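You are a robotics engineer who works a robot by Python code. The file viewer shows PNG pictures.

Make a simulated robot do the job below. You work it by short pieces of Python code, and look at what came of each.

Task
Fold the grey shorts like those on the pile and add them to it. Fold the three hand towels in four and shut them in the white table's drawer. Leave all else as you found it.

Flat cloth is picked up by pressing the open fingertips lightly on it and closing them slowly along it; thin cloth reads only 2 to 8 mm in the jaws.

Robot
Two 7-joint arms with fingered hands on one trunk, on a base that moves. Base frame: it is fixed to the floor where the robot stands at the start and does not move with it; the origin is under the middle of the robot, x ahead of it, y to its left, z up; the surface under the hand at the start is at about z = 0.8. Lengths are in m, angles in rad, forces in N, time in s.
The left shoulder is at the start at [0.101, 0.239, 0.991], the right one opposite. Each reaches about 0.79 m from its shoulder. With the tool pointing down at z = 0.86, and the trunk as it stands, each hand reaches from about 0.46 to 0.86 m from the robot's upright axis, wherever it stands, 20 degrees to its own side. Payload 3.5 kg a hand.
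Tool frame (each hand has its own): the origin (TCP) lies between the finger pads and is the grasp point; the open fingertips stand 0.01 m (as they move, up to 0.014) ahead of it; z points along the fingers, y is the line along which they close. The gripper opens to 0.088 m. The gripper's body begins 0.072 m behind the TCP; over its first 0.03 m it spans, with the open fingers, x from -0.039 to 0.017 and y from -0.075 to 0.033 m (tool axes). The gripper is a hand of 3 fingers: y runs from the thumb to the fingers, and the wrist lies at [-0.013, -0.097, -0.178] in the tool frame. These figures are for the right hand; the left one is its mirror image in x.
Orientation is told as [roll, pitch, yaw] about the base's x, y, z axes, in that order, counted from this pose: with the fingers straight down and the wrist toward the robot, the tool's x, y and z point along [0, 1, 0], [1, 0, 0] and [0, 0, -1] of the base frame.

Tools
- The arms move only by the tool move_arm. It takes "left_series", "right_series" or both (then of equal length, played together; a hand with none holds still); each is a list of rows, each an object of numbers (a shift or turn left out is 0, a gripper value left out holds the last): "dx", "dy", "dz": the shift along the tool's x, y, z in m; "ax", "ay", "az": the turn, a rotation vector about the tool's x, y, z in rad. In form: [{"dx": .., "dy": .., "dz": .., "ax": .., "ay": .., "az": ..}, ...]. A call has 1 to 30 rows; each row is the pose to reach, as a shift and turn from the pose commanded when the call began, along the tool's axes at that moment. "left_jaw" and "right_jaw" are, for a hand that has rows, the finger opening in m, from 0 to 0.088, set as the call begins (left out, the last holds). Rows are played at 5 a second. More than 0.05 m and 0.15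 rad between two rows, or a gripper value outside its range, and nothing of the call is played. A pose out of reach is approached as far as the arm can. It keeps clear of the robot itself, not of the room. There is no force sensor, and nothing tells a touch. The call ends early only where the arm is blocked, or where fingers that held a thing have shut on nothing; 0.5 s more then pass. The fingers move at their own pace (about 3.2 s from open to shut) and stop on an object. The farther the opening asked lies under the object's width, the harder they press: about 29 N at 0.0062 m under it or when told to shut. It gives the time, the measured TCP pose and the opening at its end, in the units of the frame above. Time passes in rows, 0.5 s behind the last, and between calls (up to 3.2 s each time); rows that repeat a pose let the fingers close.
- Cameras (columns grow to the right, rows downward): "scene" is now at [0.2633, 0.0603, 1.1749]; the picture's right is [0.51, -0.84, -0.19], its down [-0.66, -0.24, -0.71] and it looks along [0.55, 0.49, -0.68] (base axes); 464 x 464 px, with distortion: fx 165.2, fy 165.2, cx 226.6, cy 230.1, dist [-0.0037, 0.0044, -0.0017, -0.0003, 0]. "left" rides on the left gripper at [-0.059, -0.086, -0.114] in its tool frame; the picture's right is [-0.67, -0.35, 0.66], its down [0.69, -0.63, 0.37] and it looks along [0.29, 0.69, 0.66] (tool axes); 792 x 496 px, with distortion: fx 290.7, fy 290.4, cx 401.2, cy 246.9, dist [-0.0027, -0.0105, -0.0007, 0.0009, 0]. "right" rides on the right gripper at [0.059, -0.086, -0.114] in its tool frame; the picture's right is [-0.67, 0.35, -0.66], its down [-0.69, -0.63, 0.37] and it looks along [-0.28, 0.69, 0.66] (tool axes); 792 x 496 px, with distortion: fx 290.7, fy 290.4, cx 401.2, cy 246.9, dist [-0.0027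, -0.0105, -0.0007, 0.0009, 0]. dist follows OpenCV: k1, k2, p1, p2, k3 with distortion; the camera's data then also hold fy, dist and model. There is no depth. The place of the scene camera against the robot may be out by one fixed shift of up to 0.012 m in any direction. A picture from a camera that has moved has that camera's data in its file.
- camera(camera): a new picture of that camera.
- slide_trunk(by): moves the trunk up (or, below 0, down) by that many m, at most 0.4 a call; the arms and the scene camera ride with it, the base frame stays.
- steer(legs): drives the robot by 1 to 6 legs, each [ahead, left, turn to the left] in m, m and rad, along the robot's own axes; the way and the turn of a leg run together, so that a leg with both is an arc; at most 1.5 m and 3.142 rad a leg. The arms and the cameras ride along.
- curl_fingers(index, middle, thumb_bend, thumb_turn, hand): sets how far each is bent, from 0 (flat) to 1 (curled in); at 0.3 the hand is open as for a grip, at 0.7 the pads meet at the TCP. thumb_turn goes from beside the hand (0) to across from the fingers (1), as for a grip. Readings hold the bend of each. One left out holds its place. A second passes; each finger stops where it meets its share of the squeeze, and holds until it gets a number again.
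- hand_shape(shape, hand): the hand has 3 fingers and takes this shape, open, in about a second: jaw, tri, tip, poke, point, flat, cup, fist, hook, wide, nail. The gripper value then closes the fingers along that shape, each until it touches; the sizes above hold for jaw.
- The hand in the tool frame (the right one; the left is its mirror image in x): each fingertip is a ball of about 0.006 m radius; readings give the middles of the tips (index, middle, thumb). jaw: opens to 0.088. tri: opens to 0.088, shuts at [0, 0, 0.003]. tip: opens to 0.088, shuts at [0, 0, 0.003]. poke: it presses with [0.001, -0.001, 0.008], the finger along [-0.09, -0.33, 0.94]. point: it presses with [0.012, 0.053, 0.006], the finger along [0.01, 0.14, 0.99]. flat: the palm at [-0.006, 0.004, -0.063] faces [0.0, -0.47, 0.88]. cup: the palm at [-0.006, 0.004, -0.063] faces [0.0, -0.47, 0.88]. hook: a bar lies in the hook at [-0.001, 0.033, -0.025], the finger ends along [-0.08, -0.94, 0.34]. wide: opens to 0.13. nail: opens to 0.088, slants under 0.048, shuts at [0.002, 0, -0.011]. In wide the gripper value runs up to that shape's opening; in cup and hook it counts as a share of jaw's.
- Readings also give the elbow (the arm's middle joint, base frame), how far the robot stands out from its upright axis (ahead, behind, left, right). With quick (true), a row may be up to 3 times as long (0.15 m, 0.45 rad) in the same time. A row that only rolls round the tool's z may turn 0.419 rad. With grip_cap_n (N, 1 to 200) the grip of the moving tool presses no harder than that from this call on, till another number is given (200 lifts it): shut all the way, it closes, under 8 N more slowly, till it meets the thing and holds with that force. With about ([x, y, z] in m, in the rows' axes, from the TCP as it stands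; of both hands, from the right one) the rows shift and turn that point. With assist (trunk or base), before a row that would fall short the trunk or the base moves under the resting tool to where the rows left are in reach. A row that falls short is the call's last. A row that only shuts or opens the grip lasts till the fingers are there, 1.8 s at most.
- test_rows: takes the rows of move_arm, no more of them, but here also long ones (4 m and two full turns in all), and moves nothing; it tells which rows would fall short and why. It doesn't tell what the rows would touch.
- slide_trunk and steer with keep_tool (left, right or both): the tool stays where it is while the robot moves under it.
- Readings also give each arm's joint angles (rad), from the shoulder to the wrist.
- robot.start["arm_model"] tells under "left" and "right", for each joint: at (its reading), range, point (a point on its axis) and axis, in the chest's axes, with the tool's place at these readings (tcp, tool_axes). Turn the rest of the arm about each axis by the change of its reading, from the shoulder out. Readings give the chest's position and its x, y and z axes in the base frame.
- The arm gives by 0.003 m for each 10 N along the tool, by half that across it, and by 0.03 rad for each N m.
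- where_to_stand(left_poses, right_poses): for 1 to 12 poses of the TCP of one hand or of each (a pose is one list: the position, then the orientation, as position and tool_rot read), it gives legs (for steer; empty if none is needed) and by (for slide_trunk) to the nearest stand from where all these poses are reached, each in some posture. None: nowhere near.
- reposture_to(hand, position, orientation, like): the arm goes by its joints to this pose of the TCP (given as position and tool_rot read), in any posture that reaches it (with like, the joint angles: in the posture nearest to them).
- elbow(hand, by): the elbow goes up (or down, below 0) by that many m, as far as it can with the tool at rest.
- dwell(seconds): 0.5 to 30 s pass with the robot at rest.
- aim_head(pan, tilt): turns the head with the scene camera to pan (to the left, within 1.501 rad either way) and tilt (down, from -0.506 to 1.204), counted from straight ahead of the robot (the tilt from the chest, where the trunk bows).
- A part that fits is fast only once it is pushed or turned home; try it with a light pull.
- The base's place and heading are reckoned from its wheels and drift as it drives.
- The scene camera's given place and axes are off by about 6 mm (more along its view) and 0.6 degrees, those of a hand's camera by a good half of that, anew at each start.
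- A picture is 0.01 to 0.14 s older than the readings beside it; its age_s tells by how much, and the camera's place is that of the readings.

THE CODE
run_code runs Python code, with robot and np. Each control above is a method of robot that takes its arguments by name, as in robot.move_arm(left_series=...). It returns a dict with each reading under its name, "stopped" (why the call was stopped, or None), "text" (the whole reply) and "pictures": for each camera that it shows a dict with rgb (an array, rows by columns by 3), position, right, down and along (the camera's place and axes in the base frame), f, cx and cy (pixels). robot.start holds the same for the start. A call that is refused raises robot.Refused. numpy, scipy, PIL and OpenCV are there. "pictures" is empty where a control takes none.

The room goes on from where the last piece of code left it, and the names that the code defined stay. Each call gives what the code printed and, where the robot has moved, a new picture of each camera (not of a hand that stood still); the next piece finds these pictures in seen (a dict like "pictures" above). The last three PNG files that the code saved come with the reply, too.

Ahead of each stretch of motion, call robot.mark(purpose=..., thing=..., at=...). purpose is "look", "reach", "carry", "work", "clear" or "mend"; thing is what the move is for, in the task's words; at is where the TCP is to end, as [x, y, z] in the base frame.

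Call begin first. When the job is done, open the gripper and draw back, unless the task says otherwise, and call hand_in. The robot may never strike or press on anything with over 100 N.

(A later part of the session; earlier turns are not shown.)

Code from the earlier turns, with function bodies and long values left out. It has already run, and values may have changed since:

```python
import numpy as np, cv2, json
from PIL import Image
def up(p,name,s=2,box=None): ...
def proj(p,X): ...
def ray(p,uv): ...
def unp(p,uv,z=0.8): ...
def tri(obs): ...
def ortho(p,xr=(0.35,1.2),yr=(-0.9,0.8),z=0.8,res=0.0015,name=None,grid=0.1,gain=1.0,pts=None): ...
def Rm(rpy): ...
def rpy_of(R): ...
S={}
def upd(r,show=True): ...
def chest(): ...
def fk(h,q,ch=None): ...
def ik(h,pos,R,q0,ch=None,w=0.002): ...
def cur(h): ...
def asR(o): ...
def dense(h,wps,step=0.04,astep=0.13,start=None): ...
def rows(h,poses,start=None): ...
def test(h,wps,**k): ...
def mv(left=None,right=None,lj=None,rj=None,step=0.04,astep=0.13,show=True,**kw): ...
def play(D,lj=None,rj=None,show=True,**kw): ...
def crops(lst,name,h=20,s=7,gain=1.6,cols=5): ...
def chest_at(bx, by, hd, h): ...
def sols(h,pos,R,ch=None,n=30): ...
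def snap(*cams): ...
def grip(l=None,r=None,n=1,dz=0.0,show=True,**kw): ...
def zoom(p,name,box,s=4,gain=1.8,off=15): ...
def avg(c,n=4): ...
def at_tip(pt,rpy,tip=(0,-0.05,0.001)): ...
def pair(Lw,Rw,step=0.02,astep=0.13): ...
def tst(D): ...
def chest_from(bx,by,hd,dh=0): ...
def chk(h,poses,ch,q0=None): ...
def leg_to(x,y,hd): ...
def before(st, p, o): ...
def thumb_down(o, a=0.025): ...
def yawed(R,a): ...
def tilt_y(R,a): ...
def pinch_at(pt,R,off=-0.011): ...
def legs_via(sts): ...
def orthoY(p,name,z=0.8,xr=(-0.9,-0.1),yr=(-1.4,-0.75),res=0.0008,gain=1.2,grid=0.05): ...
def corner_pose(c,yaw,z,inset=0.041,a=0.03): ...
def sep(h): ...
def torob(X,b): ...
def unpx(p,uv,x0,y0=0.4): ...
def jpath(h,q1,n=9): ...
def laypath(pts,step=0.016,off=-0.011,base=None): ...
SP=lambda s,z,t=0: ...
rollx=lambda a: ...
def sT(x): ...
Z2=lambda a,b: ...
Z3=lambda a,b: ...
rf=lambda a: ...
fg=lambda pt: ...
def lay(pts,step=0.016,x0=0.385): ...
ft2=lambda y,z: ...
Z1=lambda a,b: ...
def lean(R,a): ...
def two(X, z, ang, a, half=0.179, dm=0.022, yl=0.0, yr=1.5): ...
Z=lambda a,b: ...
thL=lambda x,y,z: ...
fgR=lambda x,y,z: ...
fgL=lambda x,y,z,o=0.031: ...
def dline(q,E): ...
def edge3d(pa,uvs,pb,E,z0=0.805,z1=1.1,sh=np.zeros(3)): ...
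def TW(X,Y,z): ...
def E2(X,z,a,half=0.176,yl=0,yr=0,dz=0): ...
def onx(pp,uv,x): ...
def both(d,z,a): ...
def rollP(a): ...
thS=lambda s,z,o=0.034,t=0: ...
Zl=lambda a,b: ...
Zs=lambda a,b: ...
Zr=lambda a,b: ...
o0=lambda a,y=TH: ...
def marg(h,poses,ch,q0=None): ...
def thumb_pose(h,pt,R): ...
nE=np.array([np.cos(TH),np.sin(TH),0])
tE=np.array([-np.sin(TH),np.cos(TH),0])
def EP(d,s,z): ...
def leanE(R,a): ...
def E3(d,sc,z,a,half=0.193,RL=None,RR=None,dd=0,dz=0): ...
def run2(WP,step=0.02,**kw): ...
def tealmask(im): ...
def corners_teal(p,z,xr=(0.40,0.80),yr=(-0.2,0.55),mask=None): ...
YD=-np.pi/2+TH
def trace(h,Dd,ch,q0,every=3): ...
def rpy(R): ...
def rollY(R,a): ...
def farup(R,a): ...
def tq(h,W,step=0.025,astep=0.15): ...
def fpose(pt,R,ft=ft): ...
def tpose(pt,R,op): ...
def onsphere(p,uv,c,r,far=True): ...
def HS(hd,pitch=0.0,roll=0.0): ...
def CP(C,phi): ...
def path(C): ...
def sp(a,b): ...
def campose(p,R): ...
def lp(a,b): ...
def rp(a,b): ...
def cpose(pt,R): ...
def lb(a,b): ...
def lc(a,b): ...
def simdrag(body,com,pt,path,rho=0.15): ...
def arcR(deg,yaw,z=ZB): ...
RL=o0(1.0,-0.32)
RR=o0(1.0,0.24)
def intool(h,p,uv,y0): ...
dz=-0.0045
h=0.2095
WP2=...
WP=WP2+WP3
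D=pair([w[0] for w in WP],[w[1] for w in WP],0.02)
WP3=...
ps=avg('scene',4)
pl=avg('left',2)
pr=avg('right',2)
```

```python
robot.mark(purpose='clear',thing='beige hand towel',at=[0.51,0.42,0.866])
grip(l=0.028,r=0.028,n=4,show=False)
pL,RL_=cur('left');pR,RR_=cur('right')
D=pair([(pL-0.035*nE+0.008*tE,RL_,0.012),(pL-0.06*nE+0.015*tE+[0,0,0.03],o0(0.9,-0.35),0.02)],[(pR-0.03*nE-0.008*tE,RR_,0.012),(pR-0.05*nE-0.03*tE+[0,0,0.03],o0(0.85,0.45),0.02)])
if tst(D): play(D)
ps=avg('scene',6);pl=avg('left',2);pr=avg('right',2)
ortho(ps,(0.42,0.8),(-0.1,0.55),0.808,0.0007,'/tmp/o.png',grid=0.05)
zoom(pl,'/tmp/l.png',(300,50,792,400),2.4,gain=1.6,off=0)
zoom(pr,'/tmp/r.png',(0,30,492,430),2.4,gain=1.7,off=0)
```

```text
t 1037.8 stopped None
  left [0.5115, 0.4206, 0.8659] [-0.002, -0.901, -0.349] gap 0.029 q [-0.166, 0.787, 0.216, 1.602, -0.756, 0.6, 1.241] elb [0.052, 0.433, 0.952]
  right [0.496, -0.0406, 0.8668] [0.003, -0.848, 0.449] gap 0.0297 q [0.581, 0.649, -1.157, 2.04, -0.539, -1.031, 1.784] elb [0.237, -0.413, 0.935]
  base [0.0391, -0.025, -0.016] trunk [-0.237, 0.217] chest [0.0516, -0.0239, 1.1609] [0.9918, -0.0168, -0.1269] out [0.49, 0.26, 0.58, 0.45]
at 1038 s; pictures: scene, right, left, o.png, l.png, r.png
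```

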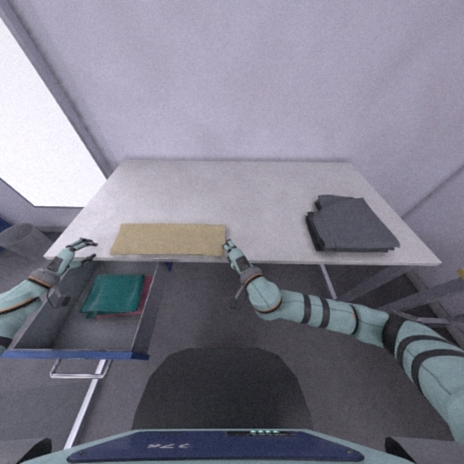

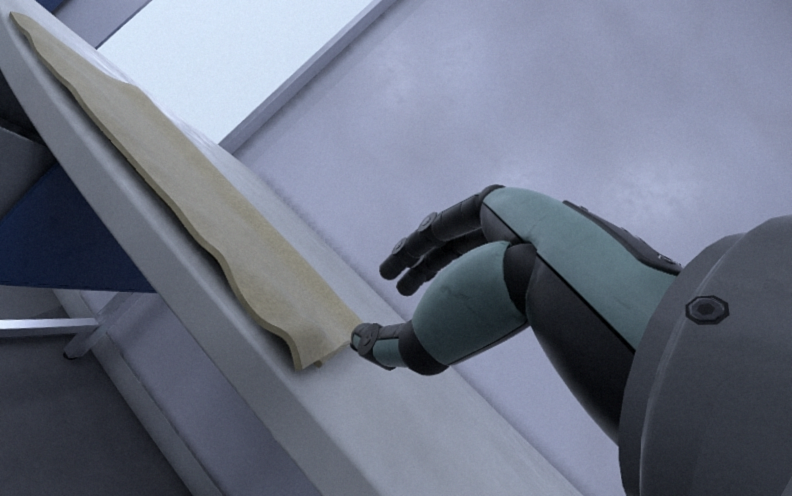

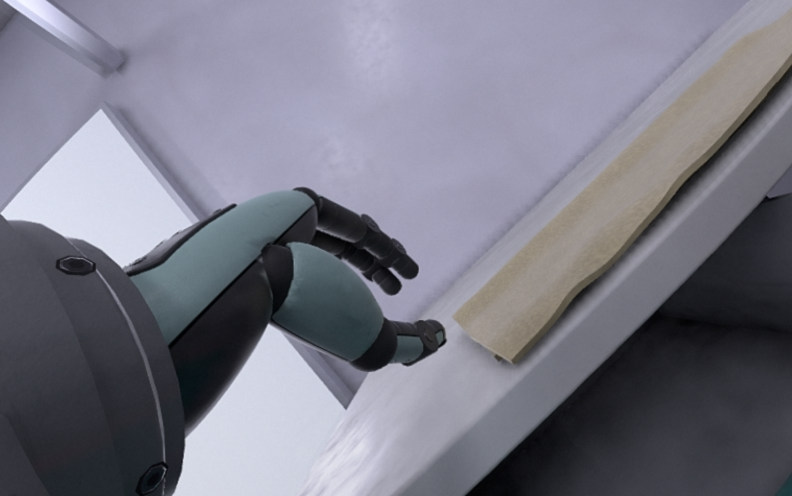

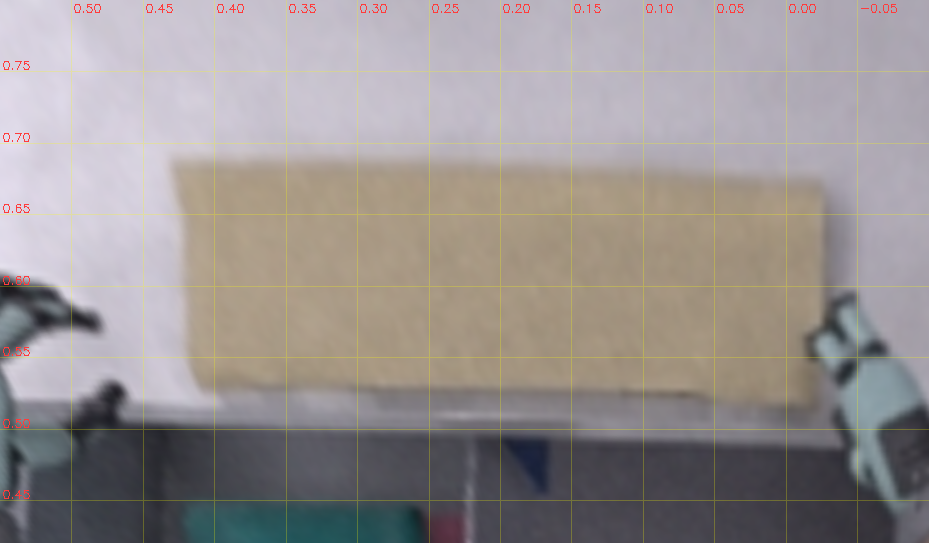

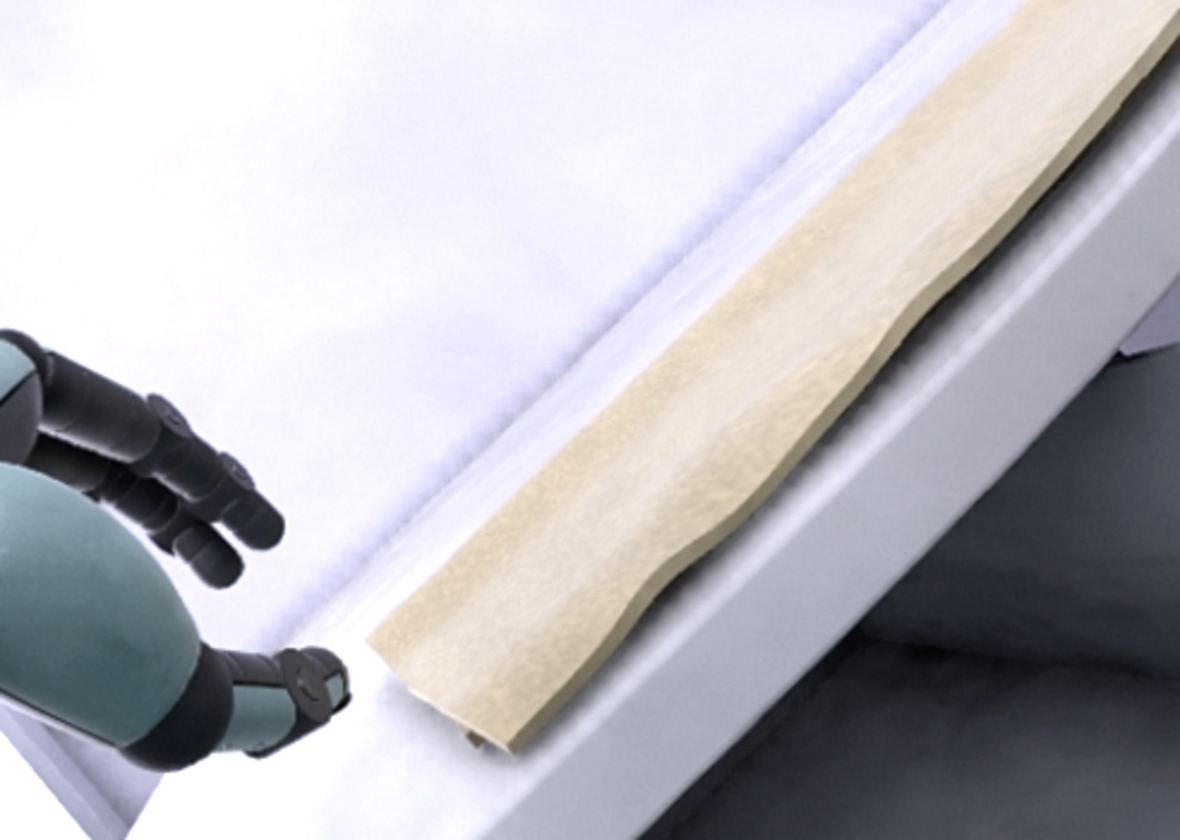

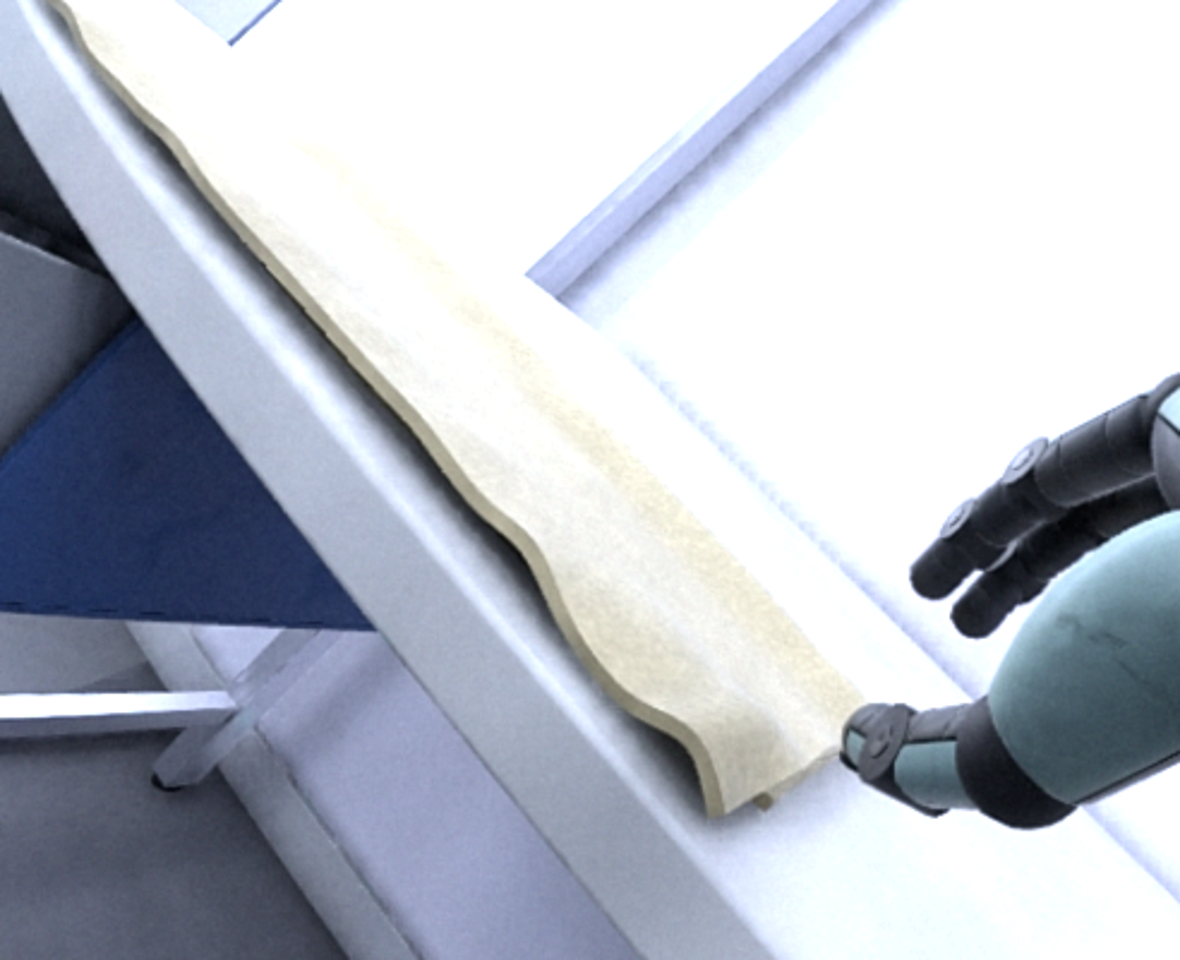

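```python
ch=chest_from(0.078,-0.025,-0.016)
oD=o0(0.05,YD);yw=np.radians(88.2-180);oP=thumb_down([0,0,yw],0.055)
XB=0.335
W=[((0.46,0.41,0.86),o0(0.5,-1.0)),((0.39,0.395,0.80),oD),((0.39,0.395,0.68),oD),((0.478,0.398,0.68),oD),((0.46,0.39,0.80),oD),((0.47,0.36,0.88),oD),((0.60,0.205,0.885),oP),((0.60,0.205,0.811),oP),((0.60,0.205,1.05),oP),((0.47,0.45,1.06),o0(-0.35,YD)),((XB+0.012,0.63,1.03),o0(-0.55,YD)),((XB+0.012,0.63,0.95),o0(-0.55,YD)),((XB+0.005,0.48,0.85),o0(-0.58,YD)),((XB,0.375,0.75),o0(-0.62,YD)),((XB,0.32,0.68),o0(-0.62,YD))]
p,R=cur('left')
q=trace('left',dense('left',W,0.03,0.12,(p+[0.039,0,0],R)),ch,S['left_joint angles'],5)
ortho(ps,(0.18,0.6),(0.15,0.65),0.68,0.0006,'/tmp/o.png',grid=0.05,gain=1.4)
```

```text
[0.538 0.419 0.865] 0.0 m0.94 [-0.18  0.87  0.19  1.57 -0.77  0.69  1.24] [0.09 0.45 0.97]
   [0.473 0.412 0.861] 0.0 m0.94 [-0.21  1.2   0.06  1.52 -0.9   1.14  1.14] [0.11 0.5  1.05]
   [0.42  0.401 0.826] 0.0 m0.95 [-0.11  1.38 -0.18  1.56 -1.15  1.34  0.97] [0.14 0.51 1.09]
   [0.39  0.395 0.74 ] 0.0 m1.00 [ 0.07  1.3  -0.46  1.52 -1.46  1.35  0.88] [0.16 0.5  1.06]
   [0.478 0.398 0.68 ] 0.0 m0.89 [ 0.48  1.   -0.68  0.93 -1.59  1.53  0.65] [0.26 0.44 1.  ]
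   [0.46 0.39 0.8 ] 0.0 m1.07 [ 0.32  1.32 -0.51  1.44 -1.5   1.52  0.95] [0.21 0.5  1.07]
   [0.507 0.316 0.881] 0.0 m0.90 [ 0.54  1.31 -0.51  1.61 -1.57  1.56  1.27] [0.25 0.49 1.09]
   [0.6   0.205 0.885] 0.0 m1.10 [ 0.91  0.97 -0.69  1.37 -1.76  1.58  1.46] [0.35 0.41 1.06]
   [0.6   0.205 0.871] 0.0 m1.10 [ 0.89  0.95 -0.7   1.35 -1.76  1.56  1.44] [0.35 0.41 1.05]
   [0.6   0.205 1.02 ] 0.0 m1.07 [ 1.11  1.09 -0.65  1.45 -1.72  1.78  1.55] [0.36 0.42 1.12]
   [0.548 0.303 1.054] 0.0 m0.93 [ 1.07  1.4  -0.64  1.58 -1.7   1.93  1.42] [0.3  0.47 1.17]
   [0.483 0.426 1.059] 0.0 m0.80 [ 0.89  1.76 -0.65  1.64 -1.64  1.93  1.14] [0.21 0.5  1.23]
   [0.408 0.54  1.045] 0.0 m0.46 [ 0.75  2.1  -0.89  1.63 -1.4   1.67  0.83] [0.15 0.48 1.3 ]
   [0.347 0.63  1.003] 0.0 m0.38 [ 0.72  2.18 -1.19  1.54 -1.26  1.43  0.61] [0.13 0.48 1.31]
   [0.344 0.566 0.907] 0.0 m0.45 [ 0.67  2.11 -1.29  1.83 -1.29  1.02  1.  ] [0.14 0.49 1.29]
   [0.339 0.459 0.83 ] 0.0 m0.38 [ 0.61  1.94 -1.27  2.14 -1.79  0.83  1.72] [0.17 0.5  1.25]
   [0.335 0.357 0.727] 0.0 m0.36 [ 0.55  1.49 -1.31  2.15 -2.47  1.01  2.28] [0.22 0.5  1.12]
   [0.335 0.32  0.68 ] 0.0 m0.24 [ 0.54  1.3  -1.34  2.05 -2.62  1.07  2.36] [0.24 0.49 1.07]
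min marg 0.24 maxerr 0.000
at 1038 s; pictures: o.png
```

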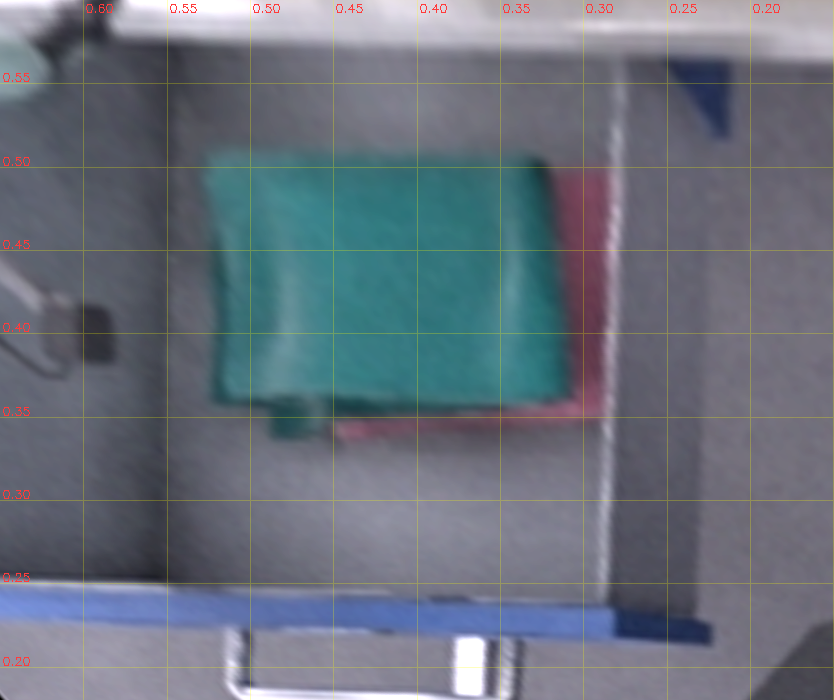

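```python
oD=rollY(o0(0.03,YD),0.15)
robot.mark(purpose='reach',thing='folded hand towels in the drawer',at=[0.388,0.395,0.682])
Lw=[((0.43,0.41,0.865),o0(0.5,-1.0),0.03),((0.355,0.395,0.81),oD,0.025)]
Rw=[((0.48,-0.14,0.93),o0(0.65,0.55)),((0.48,-0.25,0.96),o0(0.45,0.6))]
D=pair(Lw,Rw,0.03,0.13)
if tst(D):
    play(D,lj=0.085,rj=0.05,show=False)
    upd(robot.steer(legs=[[0.038,0,0]]),False)
    play({'left':dense('left',[((0.388,0.395,0.715),oD,0.022),((0.388,0.395,0.684),oD,0.008)])})
pl=avg('left',2);ps=avg('scene',4)
zoom(ps,'/tmp/s.png',(30,250,180,380),7,gain=1.9,off=10)
print(S['left_fingertips'])
```

```text
t 1044.5 stopped None
  left [0.3867, 0.3946, 0.6859] [0.154, -0.021, -1.62] gap 0.0814 q [-0.016, 1.194, -0.449, 1.468, -1.435, 1.15, 0.763] elb [0.144, 0.489, 1.032]
  right [0.5183, -0.251, 0.9597] [0.005, -0.454, 0.593] gap 0.0476 q [0.869, 1.655, -1.117, 2.365, 0.227, -0.41, 1.508] elb [0.216, -0.556, 1.191]
  base [0.0788, -0.0263, -0.019] trunk [-0.237, 0.217] chest [0.0902, -0.0256, 1.161] [0.9918, -0.0169, -0.1267] out [0.48, 0.26, 0.6, 0.6]
[[-0.0046, 0.0473, 0.003], [0.0089, 0.0474, 0.0025], [0.0002, -0.0503, 0.0021]]
at 1044 s; pictures: scene, right, left, s.png
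```

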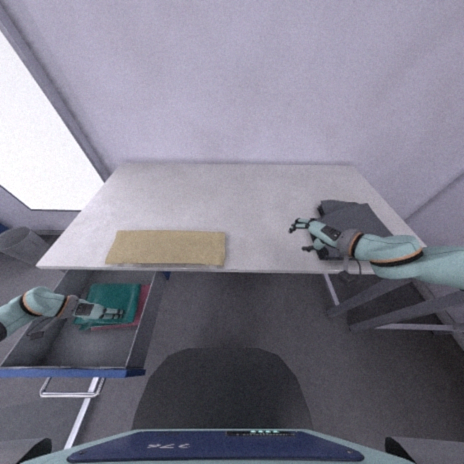

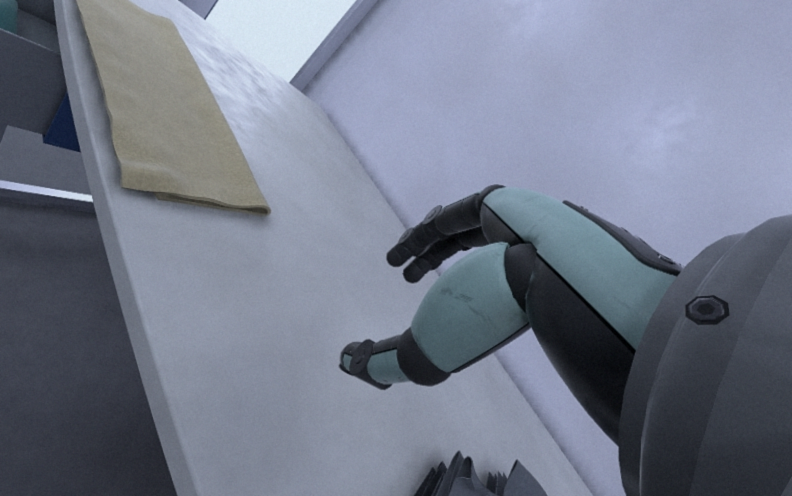

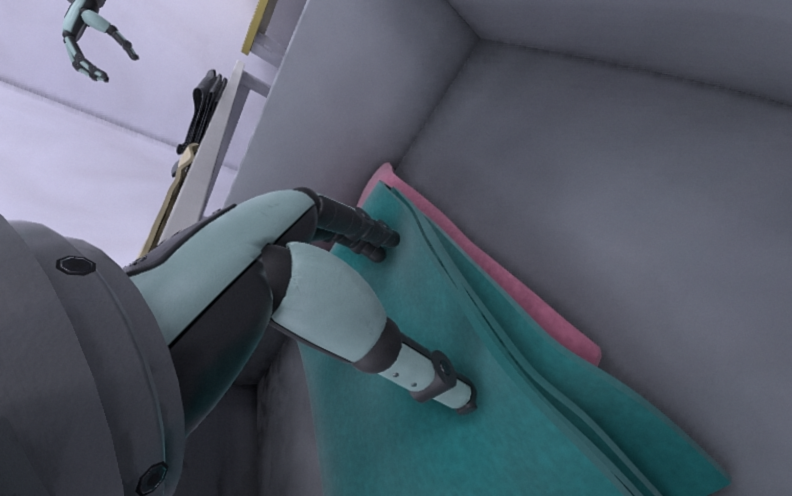

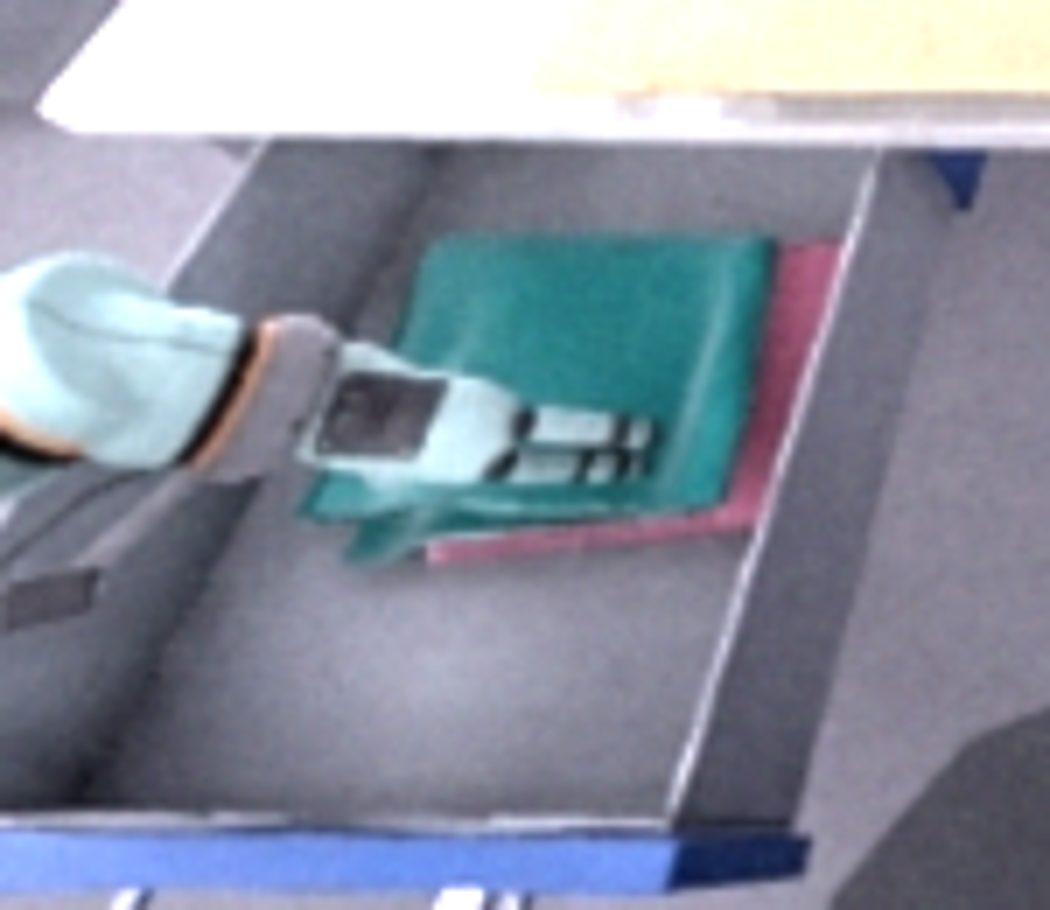

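```python
p,R=cur('left')
robot.mark(purpose='work',thing='folded hand towels in the drawer',at=[0.48,0.399,0.686])
W=[((0.402,0.402,p[2]),R,0.006),((0.481,0.399,p[2]),R,0.01)]
play({'left':dense('left',W)})
pl=avg('left',2);ps=avg('scene',4)
zoom(ps,'/tmp/s.png',(30,250,180,380),7,gain=1.9,off=10)
```

```text
t 1047.2 stopped None
  left [0.481, 0.3984, 0.6858] [0.152, -0.023, -1.621] gap 0.0775 q [0.347, 1.073, -0.592, 1.126, -1.506, 1.328, 0.691] elb [0.225, 0.463, 1.009]
  right [0.5185, -0.2511, 0.9597] [0.005, -0.454, 0.593] gap 0.0476 q [0.867, 1.655, -1.115, 2.367, 0.225, -0.41, 1.51] elb [0.216, -0.556, 1.191]
  base [0.0788, -0.0263, -0.019] trunk [-0.237, 0.217] chest [0.0908, -0.0257, 1.1609] [0.9917, -0.0169, -0.1273] out [0.48, 0.26, 0.59, 0.6]
at 1048 s; pictures: scene, left, s.png
```

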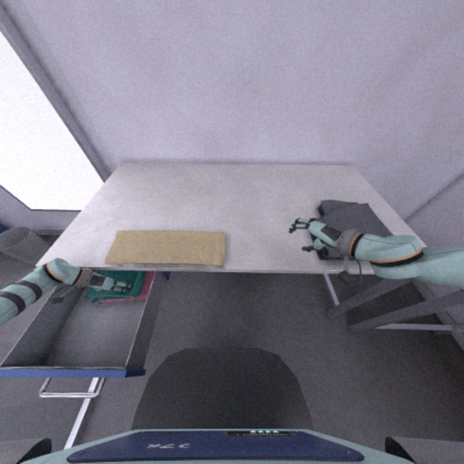

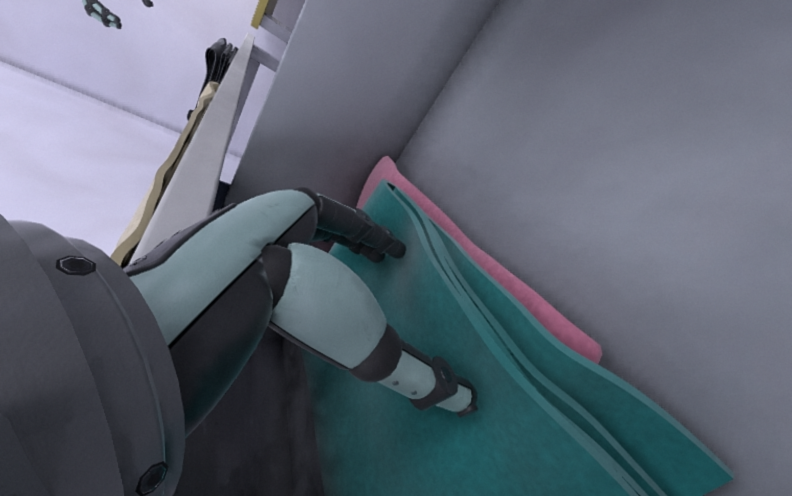

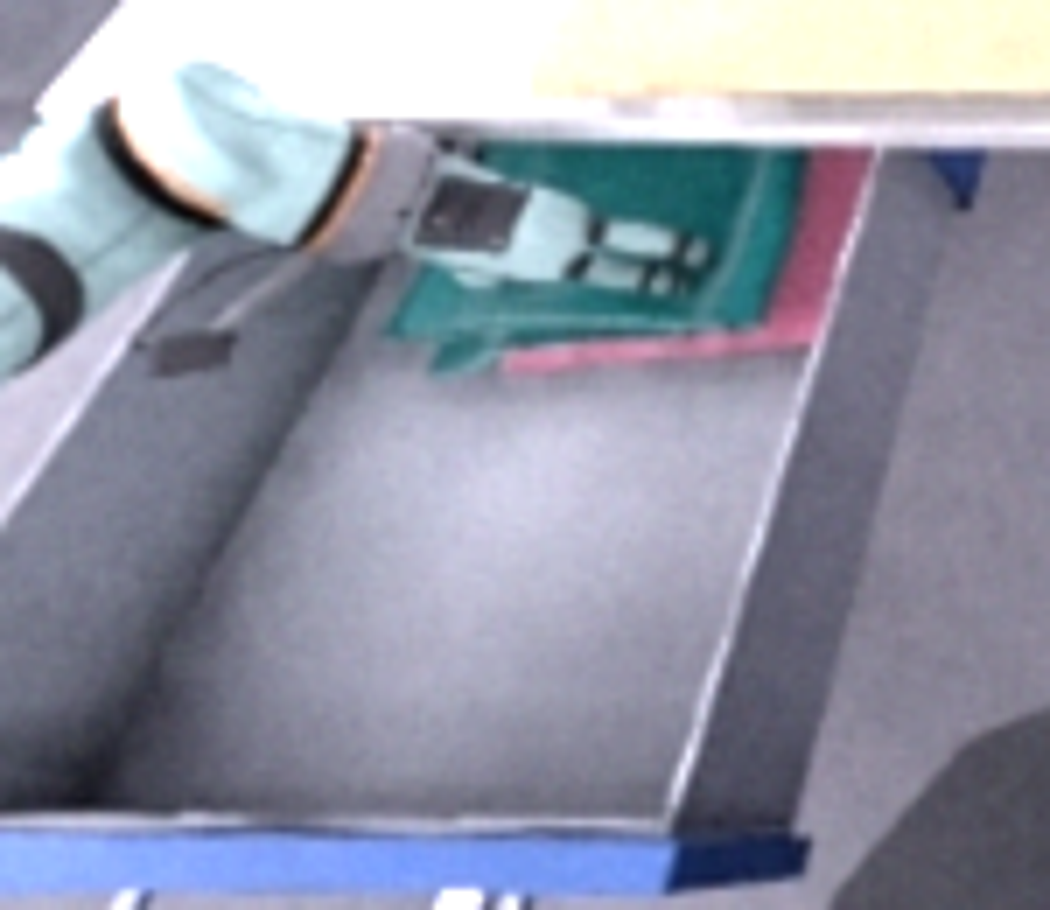

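```python
ps=avg('scene',8)
def beigemask(im):
    im=np.asarray(im).astype(float);return (im[...,0]-im[...,2]>14)&(im[...,1]-im[...,2]>4)
im=ortho(ps,(0.48,0.80),(-0.2,0.55),0.808,0.001,None,grid=0);m=beigemask(im);ii,jj=np.nonzero(m);X=0.8-ii*0.001;Y=0.55-jj*0.001
print('centroid',X.mean(),Y.mean());w_,v_=np.linalg.eigh(np.cov(X,Y));print(np.degrees(np.arctan2(v_[1,1],v_[0,1])))
for xx in (0.55,0.58,0.61,0.65): print(xx,Y[np.abs(X-xx)<0.001].min().round(3),Y[np.abs(X-xx)<0.001].max().round(3))
for yy in (0.0,0.1,0.2,0.3,0.4): print(yy,X[np.abs(Y-yy)<0.001].min().round(3),X[np.abs(Y-yy)<0.001].max().round(3))
```

```text
centroid 0.6039371141157688 0.19887494878424394
87.7283410430567
0.55 -0.026 0.418
0.58 -0.026 0.42
0.61 -0.027 0.421
0.65 -0.027 0.423
0.0 0.516 0.671
0.1 0.523 0.68
0.2 0.527 0.685
0.3 0.528 0.687
0.4 0.527 0.686
at 1048 s; pictures: none, as the robot has not moved
```

```python
C=np.array([0.601,0.200]);yw=np.radians(-91.3);oP=thumb_down([0,0,yw],0.055)
p,R=cur('left')
robot.mark(purpose='reach',thing='beige hand towel',at=[C[0],C[1],0.812])
play({'left':dense('left',[(p+[-0.002,0,0.022],R,0.011)])},show=False)
pl=avg('left',2);zoom(pl,'/tmp/l0.png',(250,100,792,496),2,gain=1.9,off=0)
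W=[((0.465,0.39,0.79),R,0.03),((0.48,0.35,0.865),o0(0.05,YD),0.03),((0.57,0.235,0.875),oP,0.03),((C[0],C[1],0.85),oP,0.02),((C[0],C[1],0.828),oP,0.012),((C[0],C[1],0.812),oP,0.006)]
Dd=dense('left',W,0.03,0.1)
if tst({'left':Dd}):
    play({'left':Dd},lj=0.065,show=False);print(cur('left')[0])
    grip(l=0.0,n=13,dz=0.002,show=False);print(sep('left'),cur('left')[0])
pl=avg('left',2);pr=avg('right',2);ps=avg('scene',6)
zoom(pr,'/tmp/r.png',(0,0,320,240),3.5,gain=1.6,off=0)
ortho(ps,(0.42,0.8),(-0.1,0.55),0.808,0.0007,'/tmp/o.png',grid=0.05)
```

```text
[0.6016 0.1992 0.8158]
(0.017, -0.012) [0.6022 0.1998 0.8148]
at 1059 s; pictures: scene, left, l0.png, r.png, o.png
```

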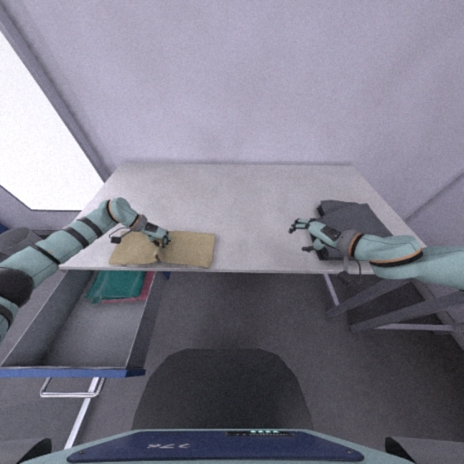

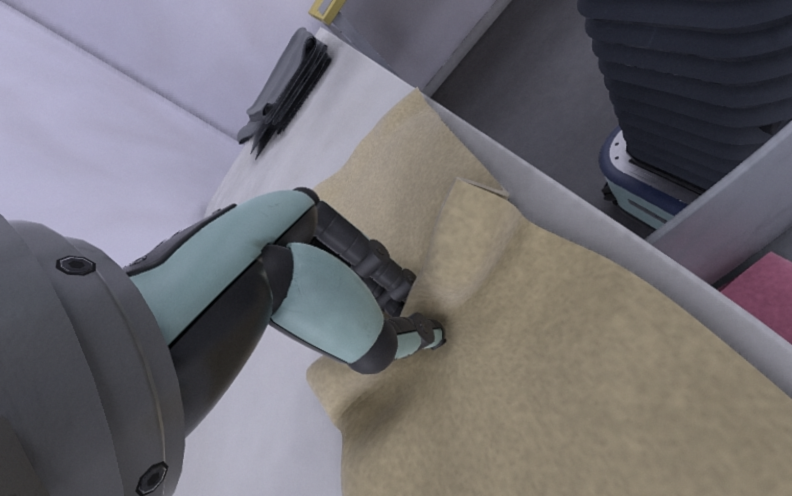

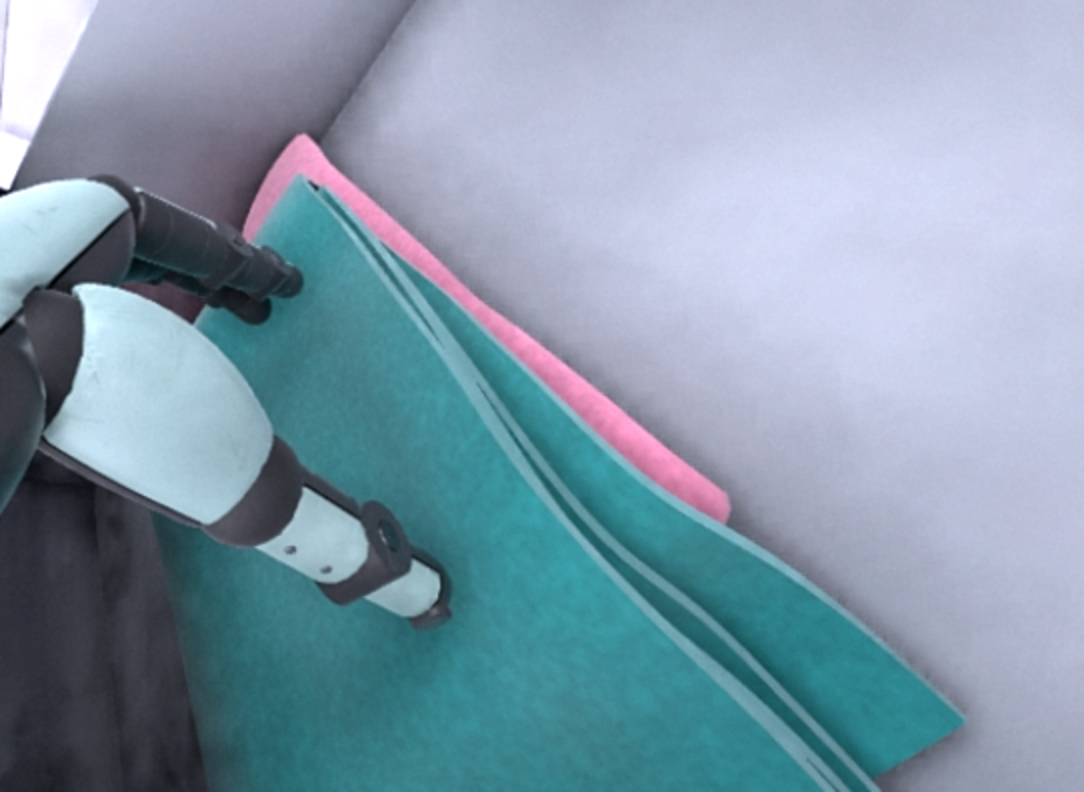

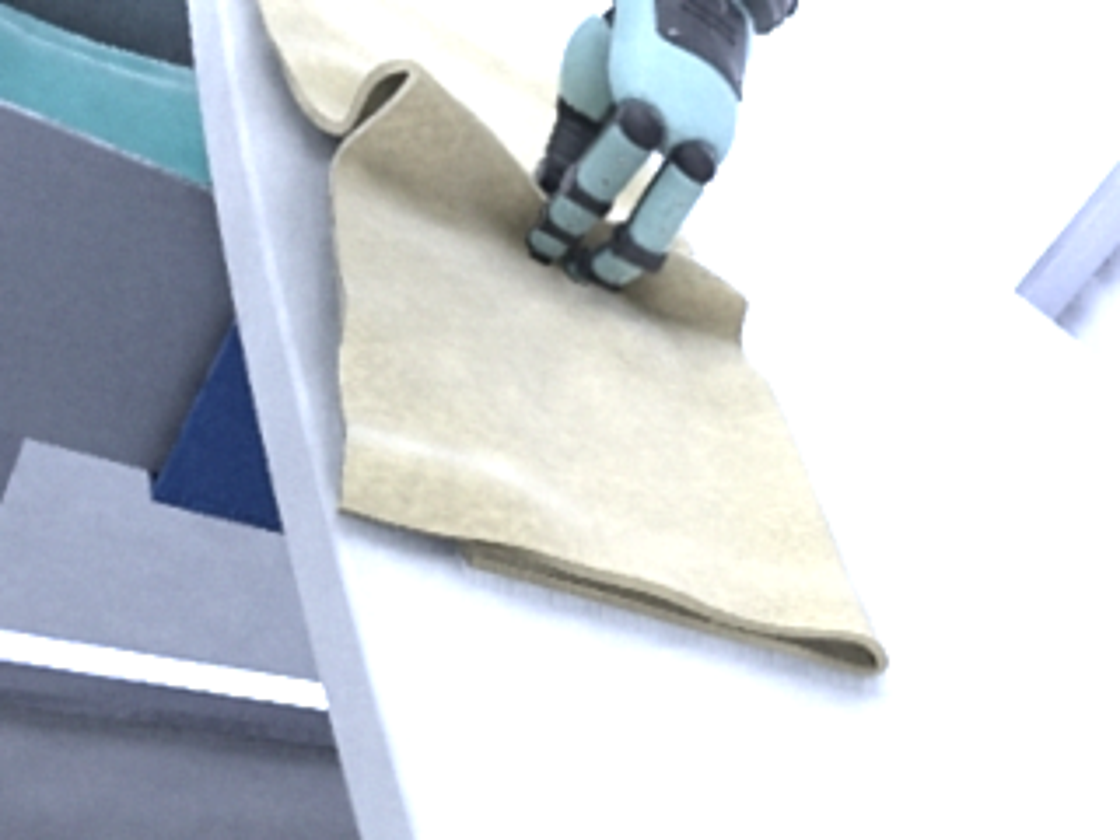

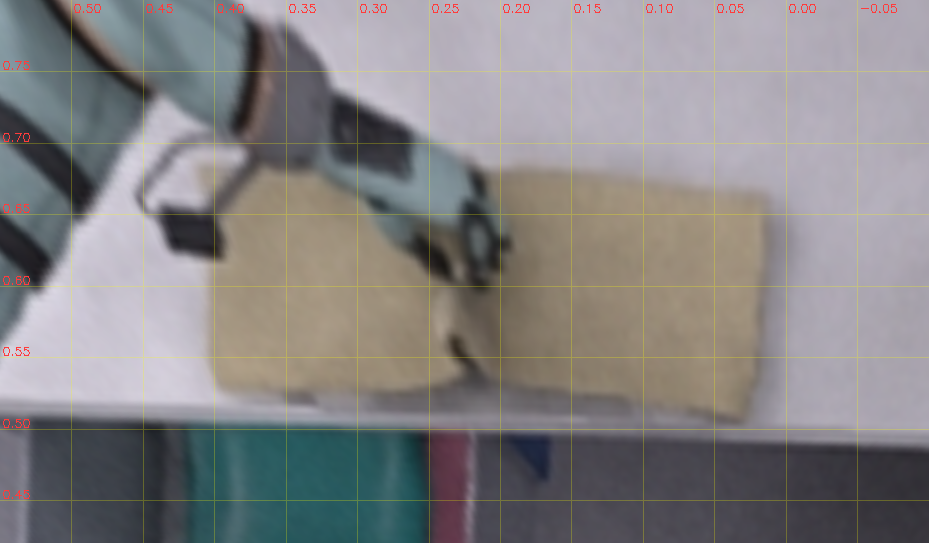

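```python
robot.mark(purpose='work',thing='beige hand towel',at=[C[0],C[1],1.05])
Dd=dense('left',[((C[0],C[1],0.86),oP,0.009),((C[0],C[1],1.00),o0(-0.05,yw),0.018),((C[0]-0.005,C[1]+0.005,1.055),o0(-0.1,yw),0.013)])
play({'left':Dd},show=False);print(sep('left'),cur('left')[0])
ps=avg('scene',4);pr=avg('right',2);pl=avg('left',2)
zoom(ps,'/tmp/s.png',(100,170,200,275),10,gain=1.5,off=10)
zoom(pr,'/tmp/r.png',(0,0,400,240),3,gain=1.6,off=0)
zoom(pl,'/tmp/l.png',(320,160,640,480),3.4,gain=1.5,off=0)
```

```text
OFF left [ 0.0006  0.0014 -0.0042] 0.013
(0.017, -0.012) [0.5966 0.2064 1.0508]
at 1064 s; pictures: scene, left, s.png, r.png, l.png
```

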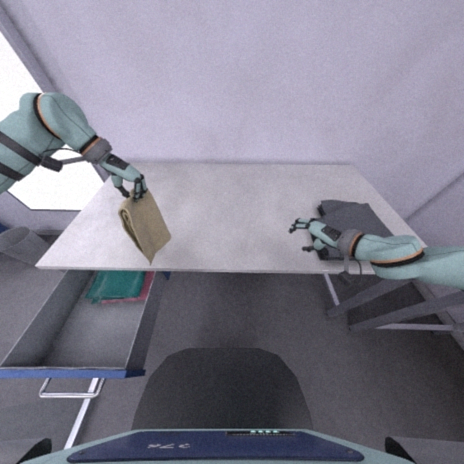

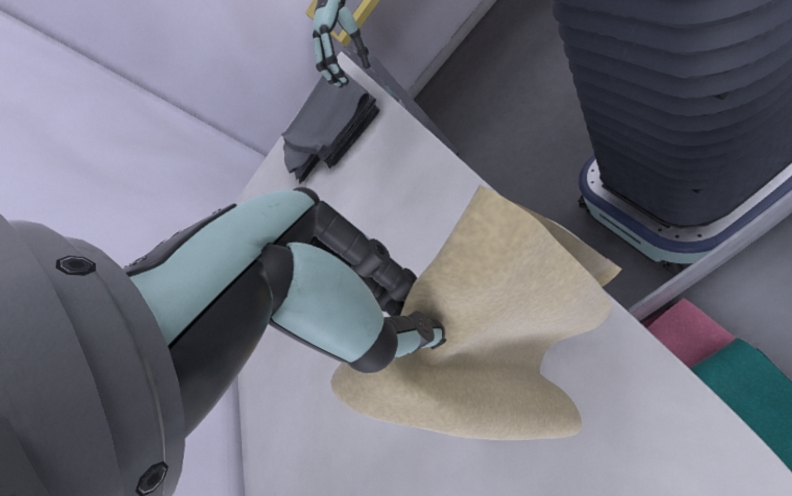

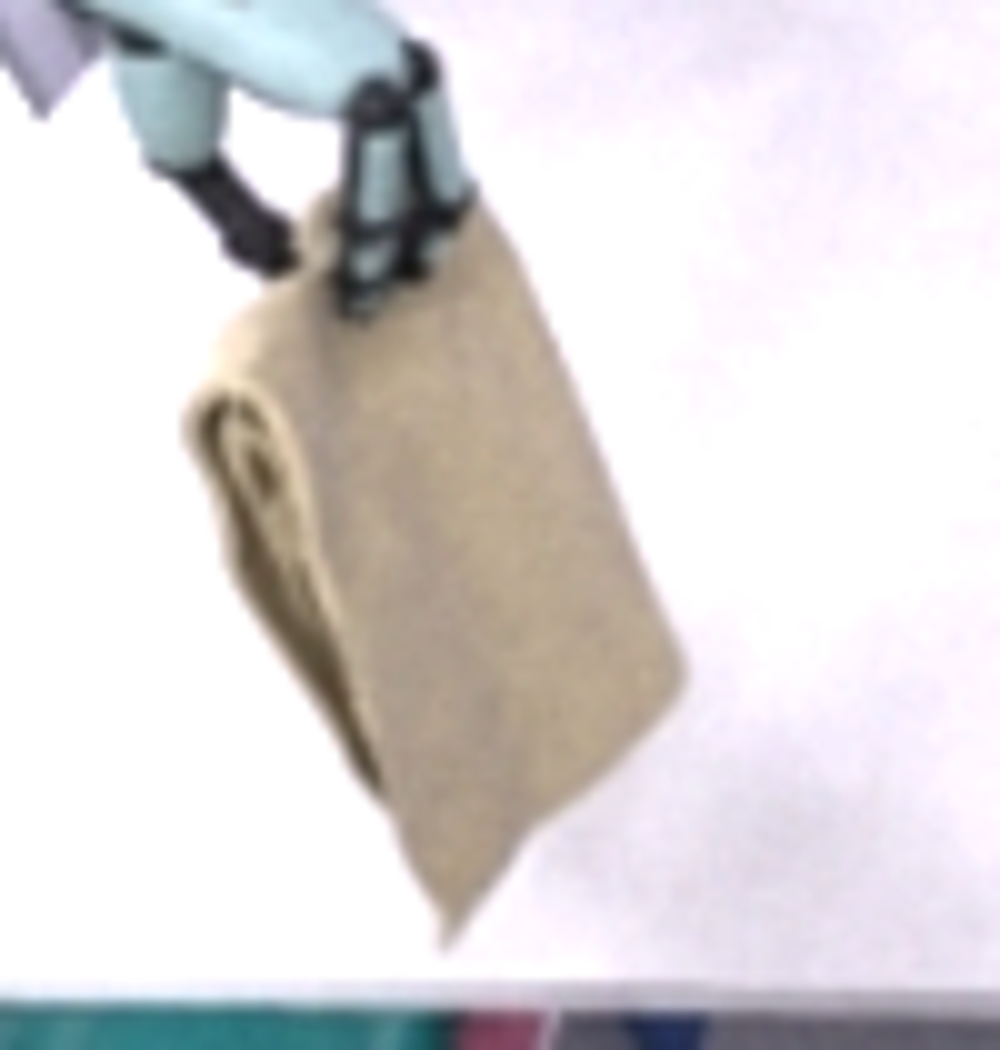

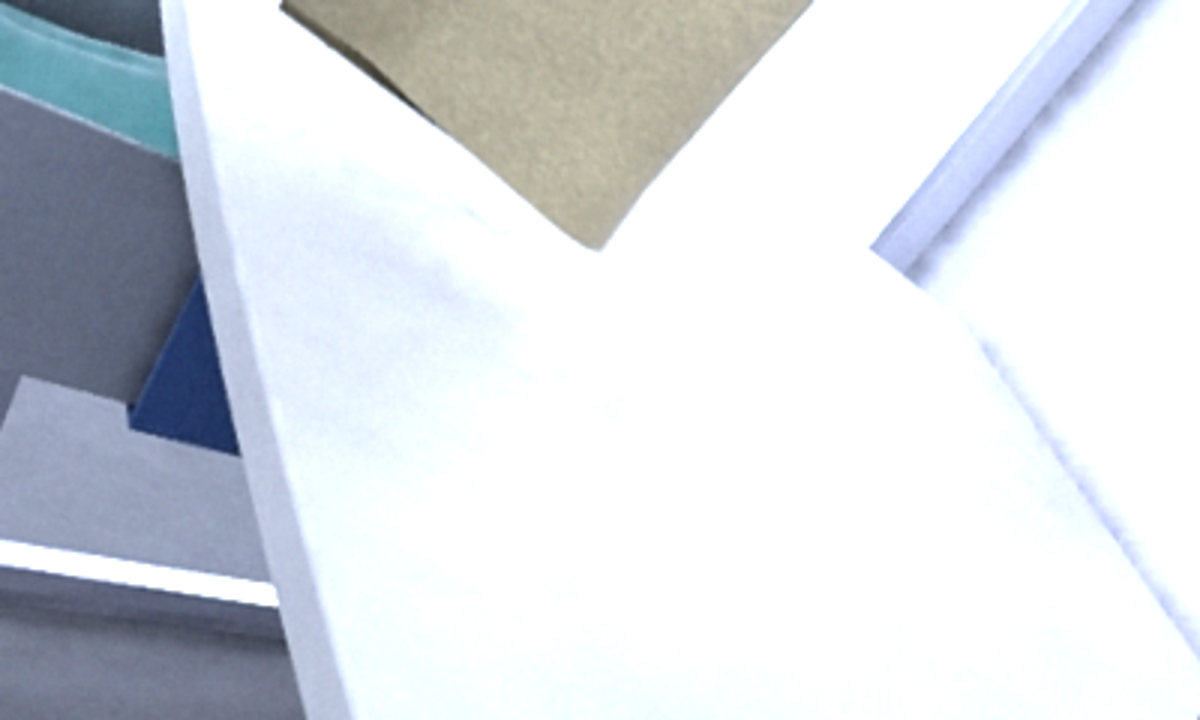

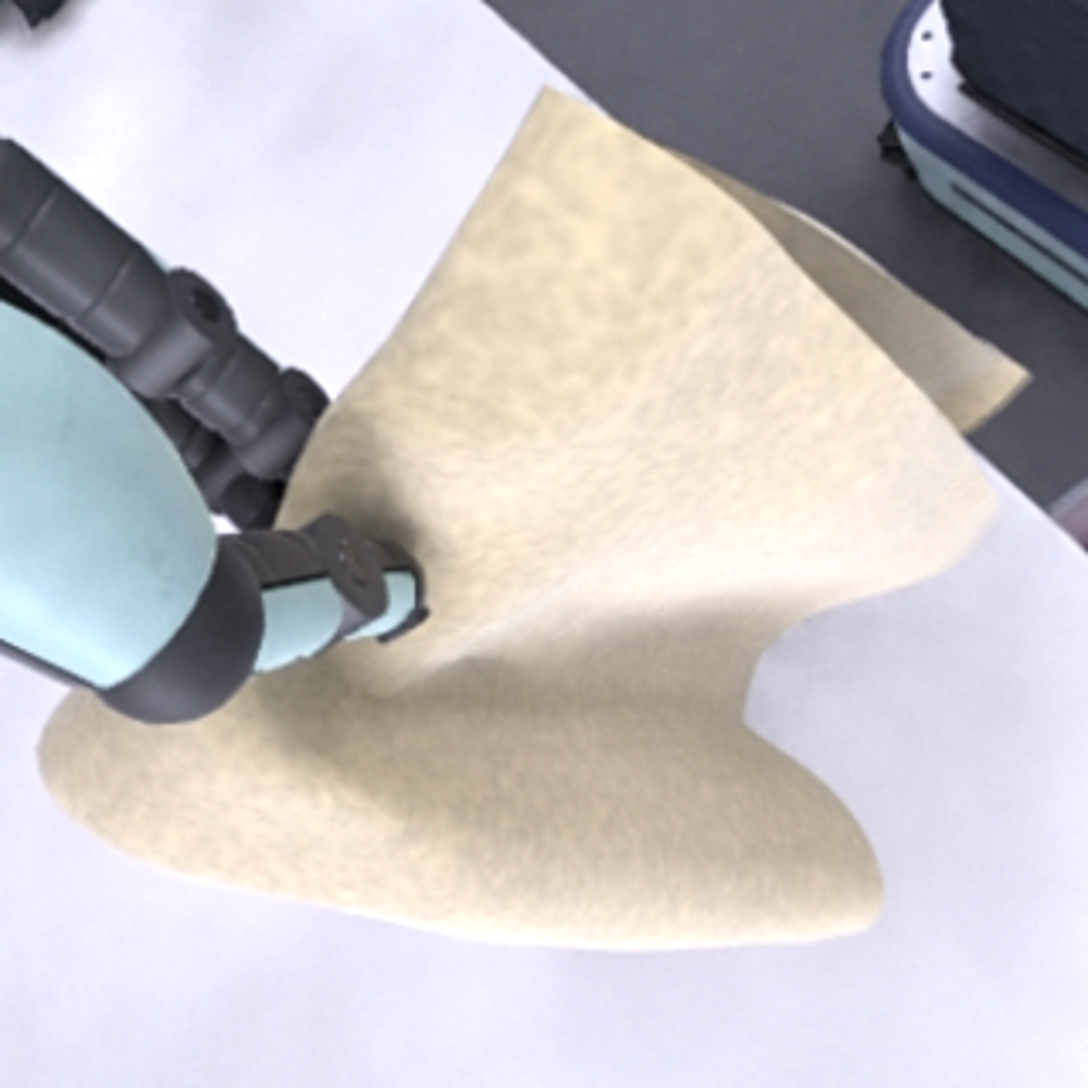

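```python
print(cur('left'))
print(S.keys() if hasattr(S,'keys') else S)
```

```text
(array([0.5966, 0.2064, 1.0508]), array([[ 0.99973118, -0.02210999, -0.00698016],
       [-0.02138329, -0.99561688,  0.09104819],
       [-0.00896264, -0.09087446, -0.99582202]]))
dict_keys(['stopped', 'time_s', 'left_position', 'left_tool_rot', 'left_finger_gap', 'left_shape', 'left_bend', 'left_fingertips', 'left_joint angles', 'left_elbow', 'right_position', 'right_tool_rot', 'right_finger_gap', 'right_shape', 'right_bend', 'right_fingertips', 'right_joint angles', 'right_elbow', 'trunk travel left (down, up)', 'robot x, y, heading', 'stands out', 'chest position', 'chest axes', 'head pan, tilt', 'right hand out of reach, approached as far as the arm can', "right joints allow a turn about the tool's z of", "left joints allow a turn about the tool's z of", 'left hand out of reach, approached as far as the arm can'])
at 1064 s; pictures: none, as the robot has not moved
```

```python
ps=avg('scene',3);pl=avg('left',3)
Image.fromarray(ps['rgb']).resize((928,928),Image.BICUBIC).save('a.png')
Image.fromarray(pl['rgb']).save('b.png')
print(S['head pan, tilt'])
W=[((0.55,0.30,1.06),o0(-0.2,YD)),((0.45,0.47,1.06),o0(-0.35,YD)),((0.347,0.60,1.05),o0(-0.5,YD)),((0.347,0.632,1.02),o0(-0.52,YD)),((0.347,0.632,0.95),o0(-0.55,YD))]
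print(tq('left',W))
```

```text
[-0.002, 0.752]
(25, 'every row is in reach')
at 1066 s; pictures: scene, a.png, b.png
```

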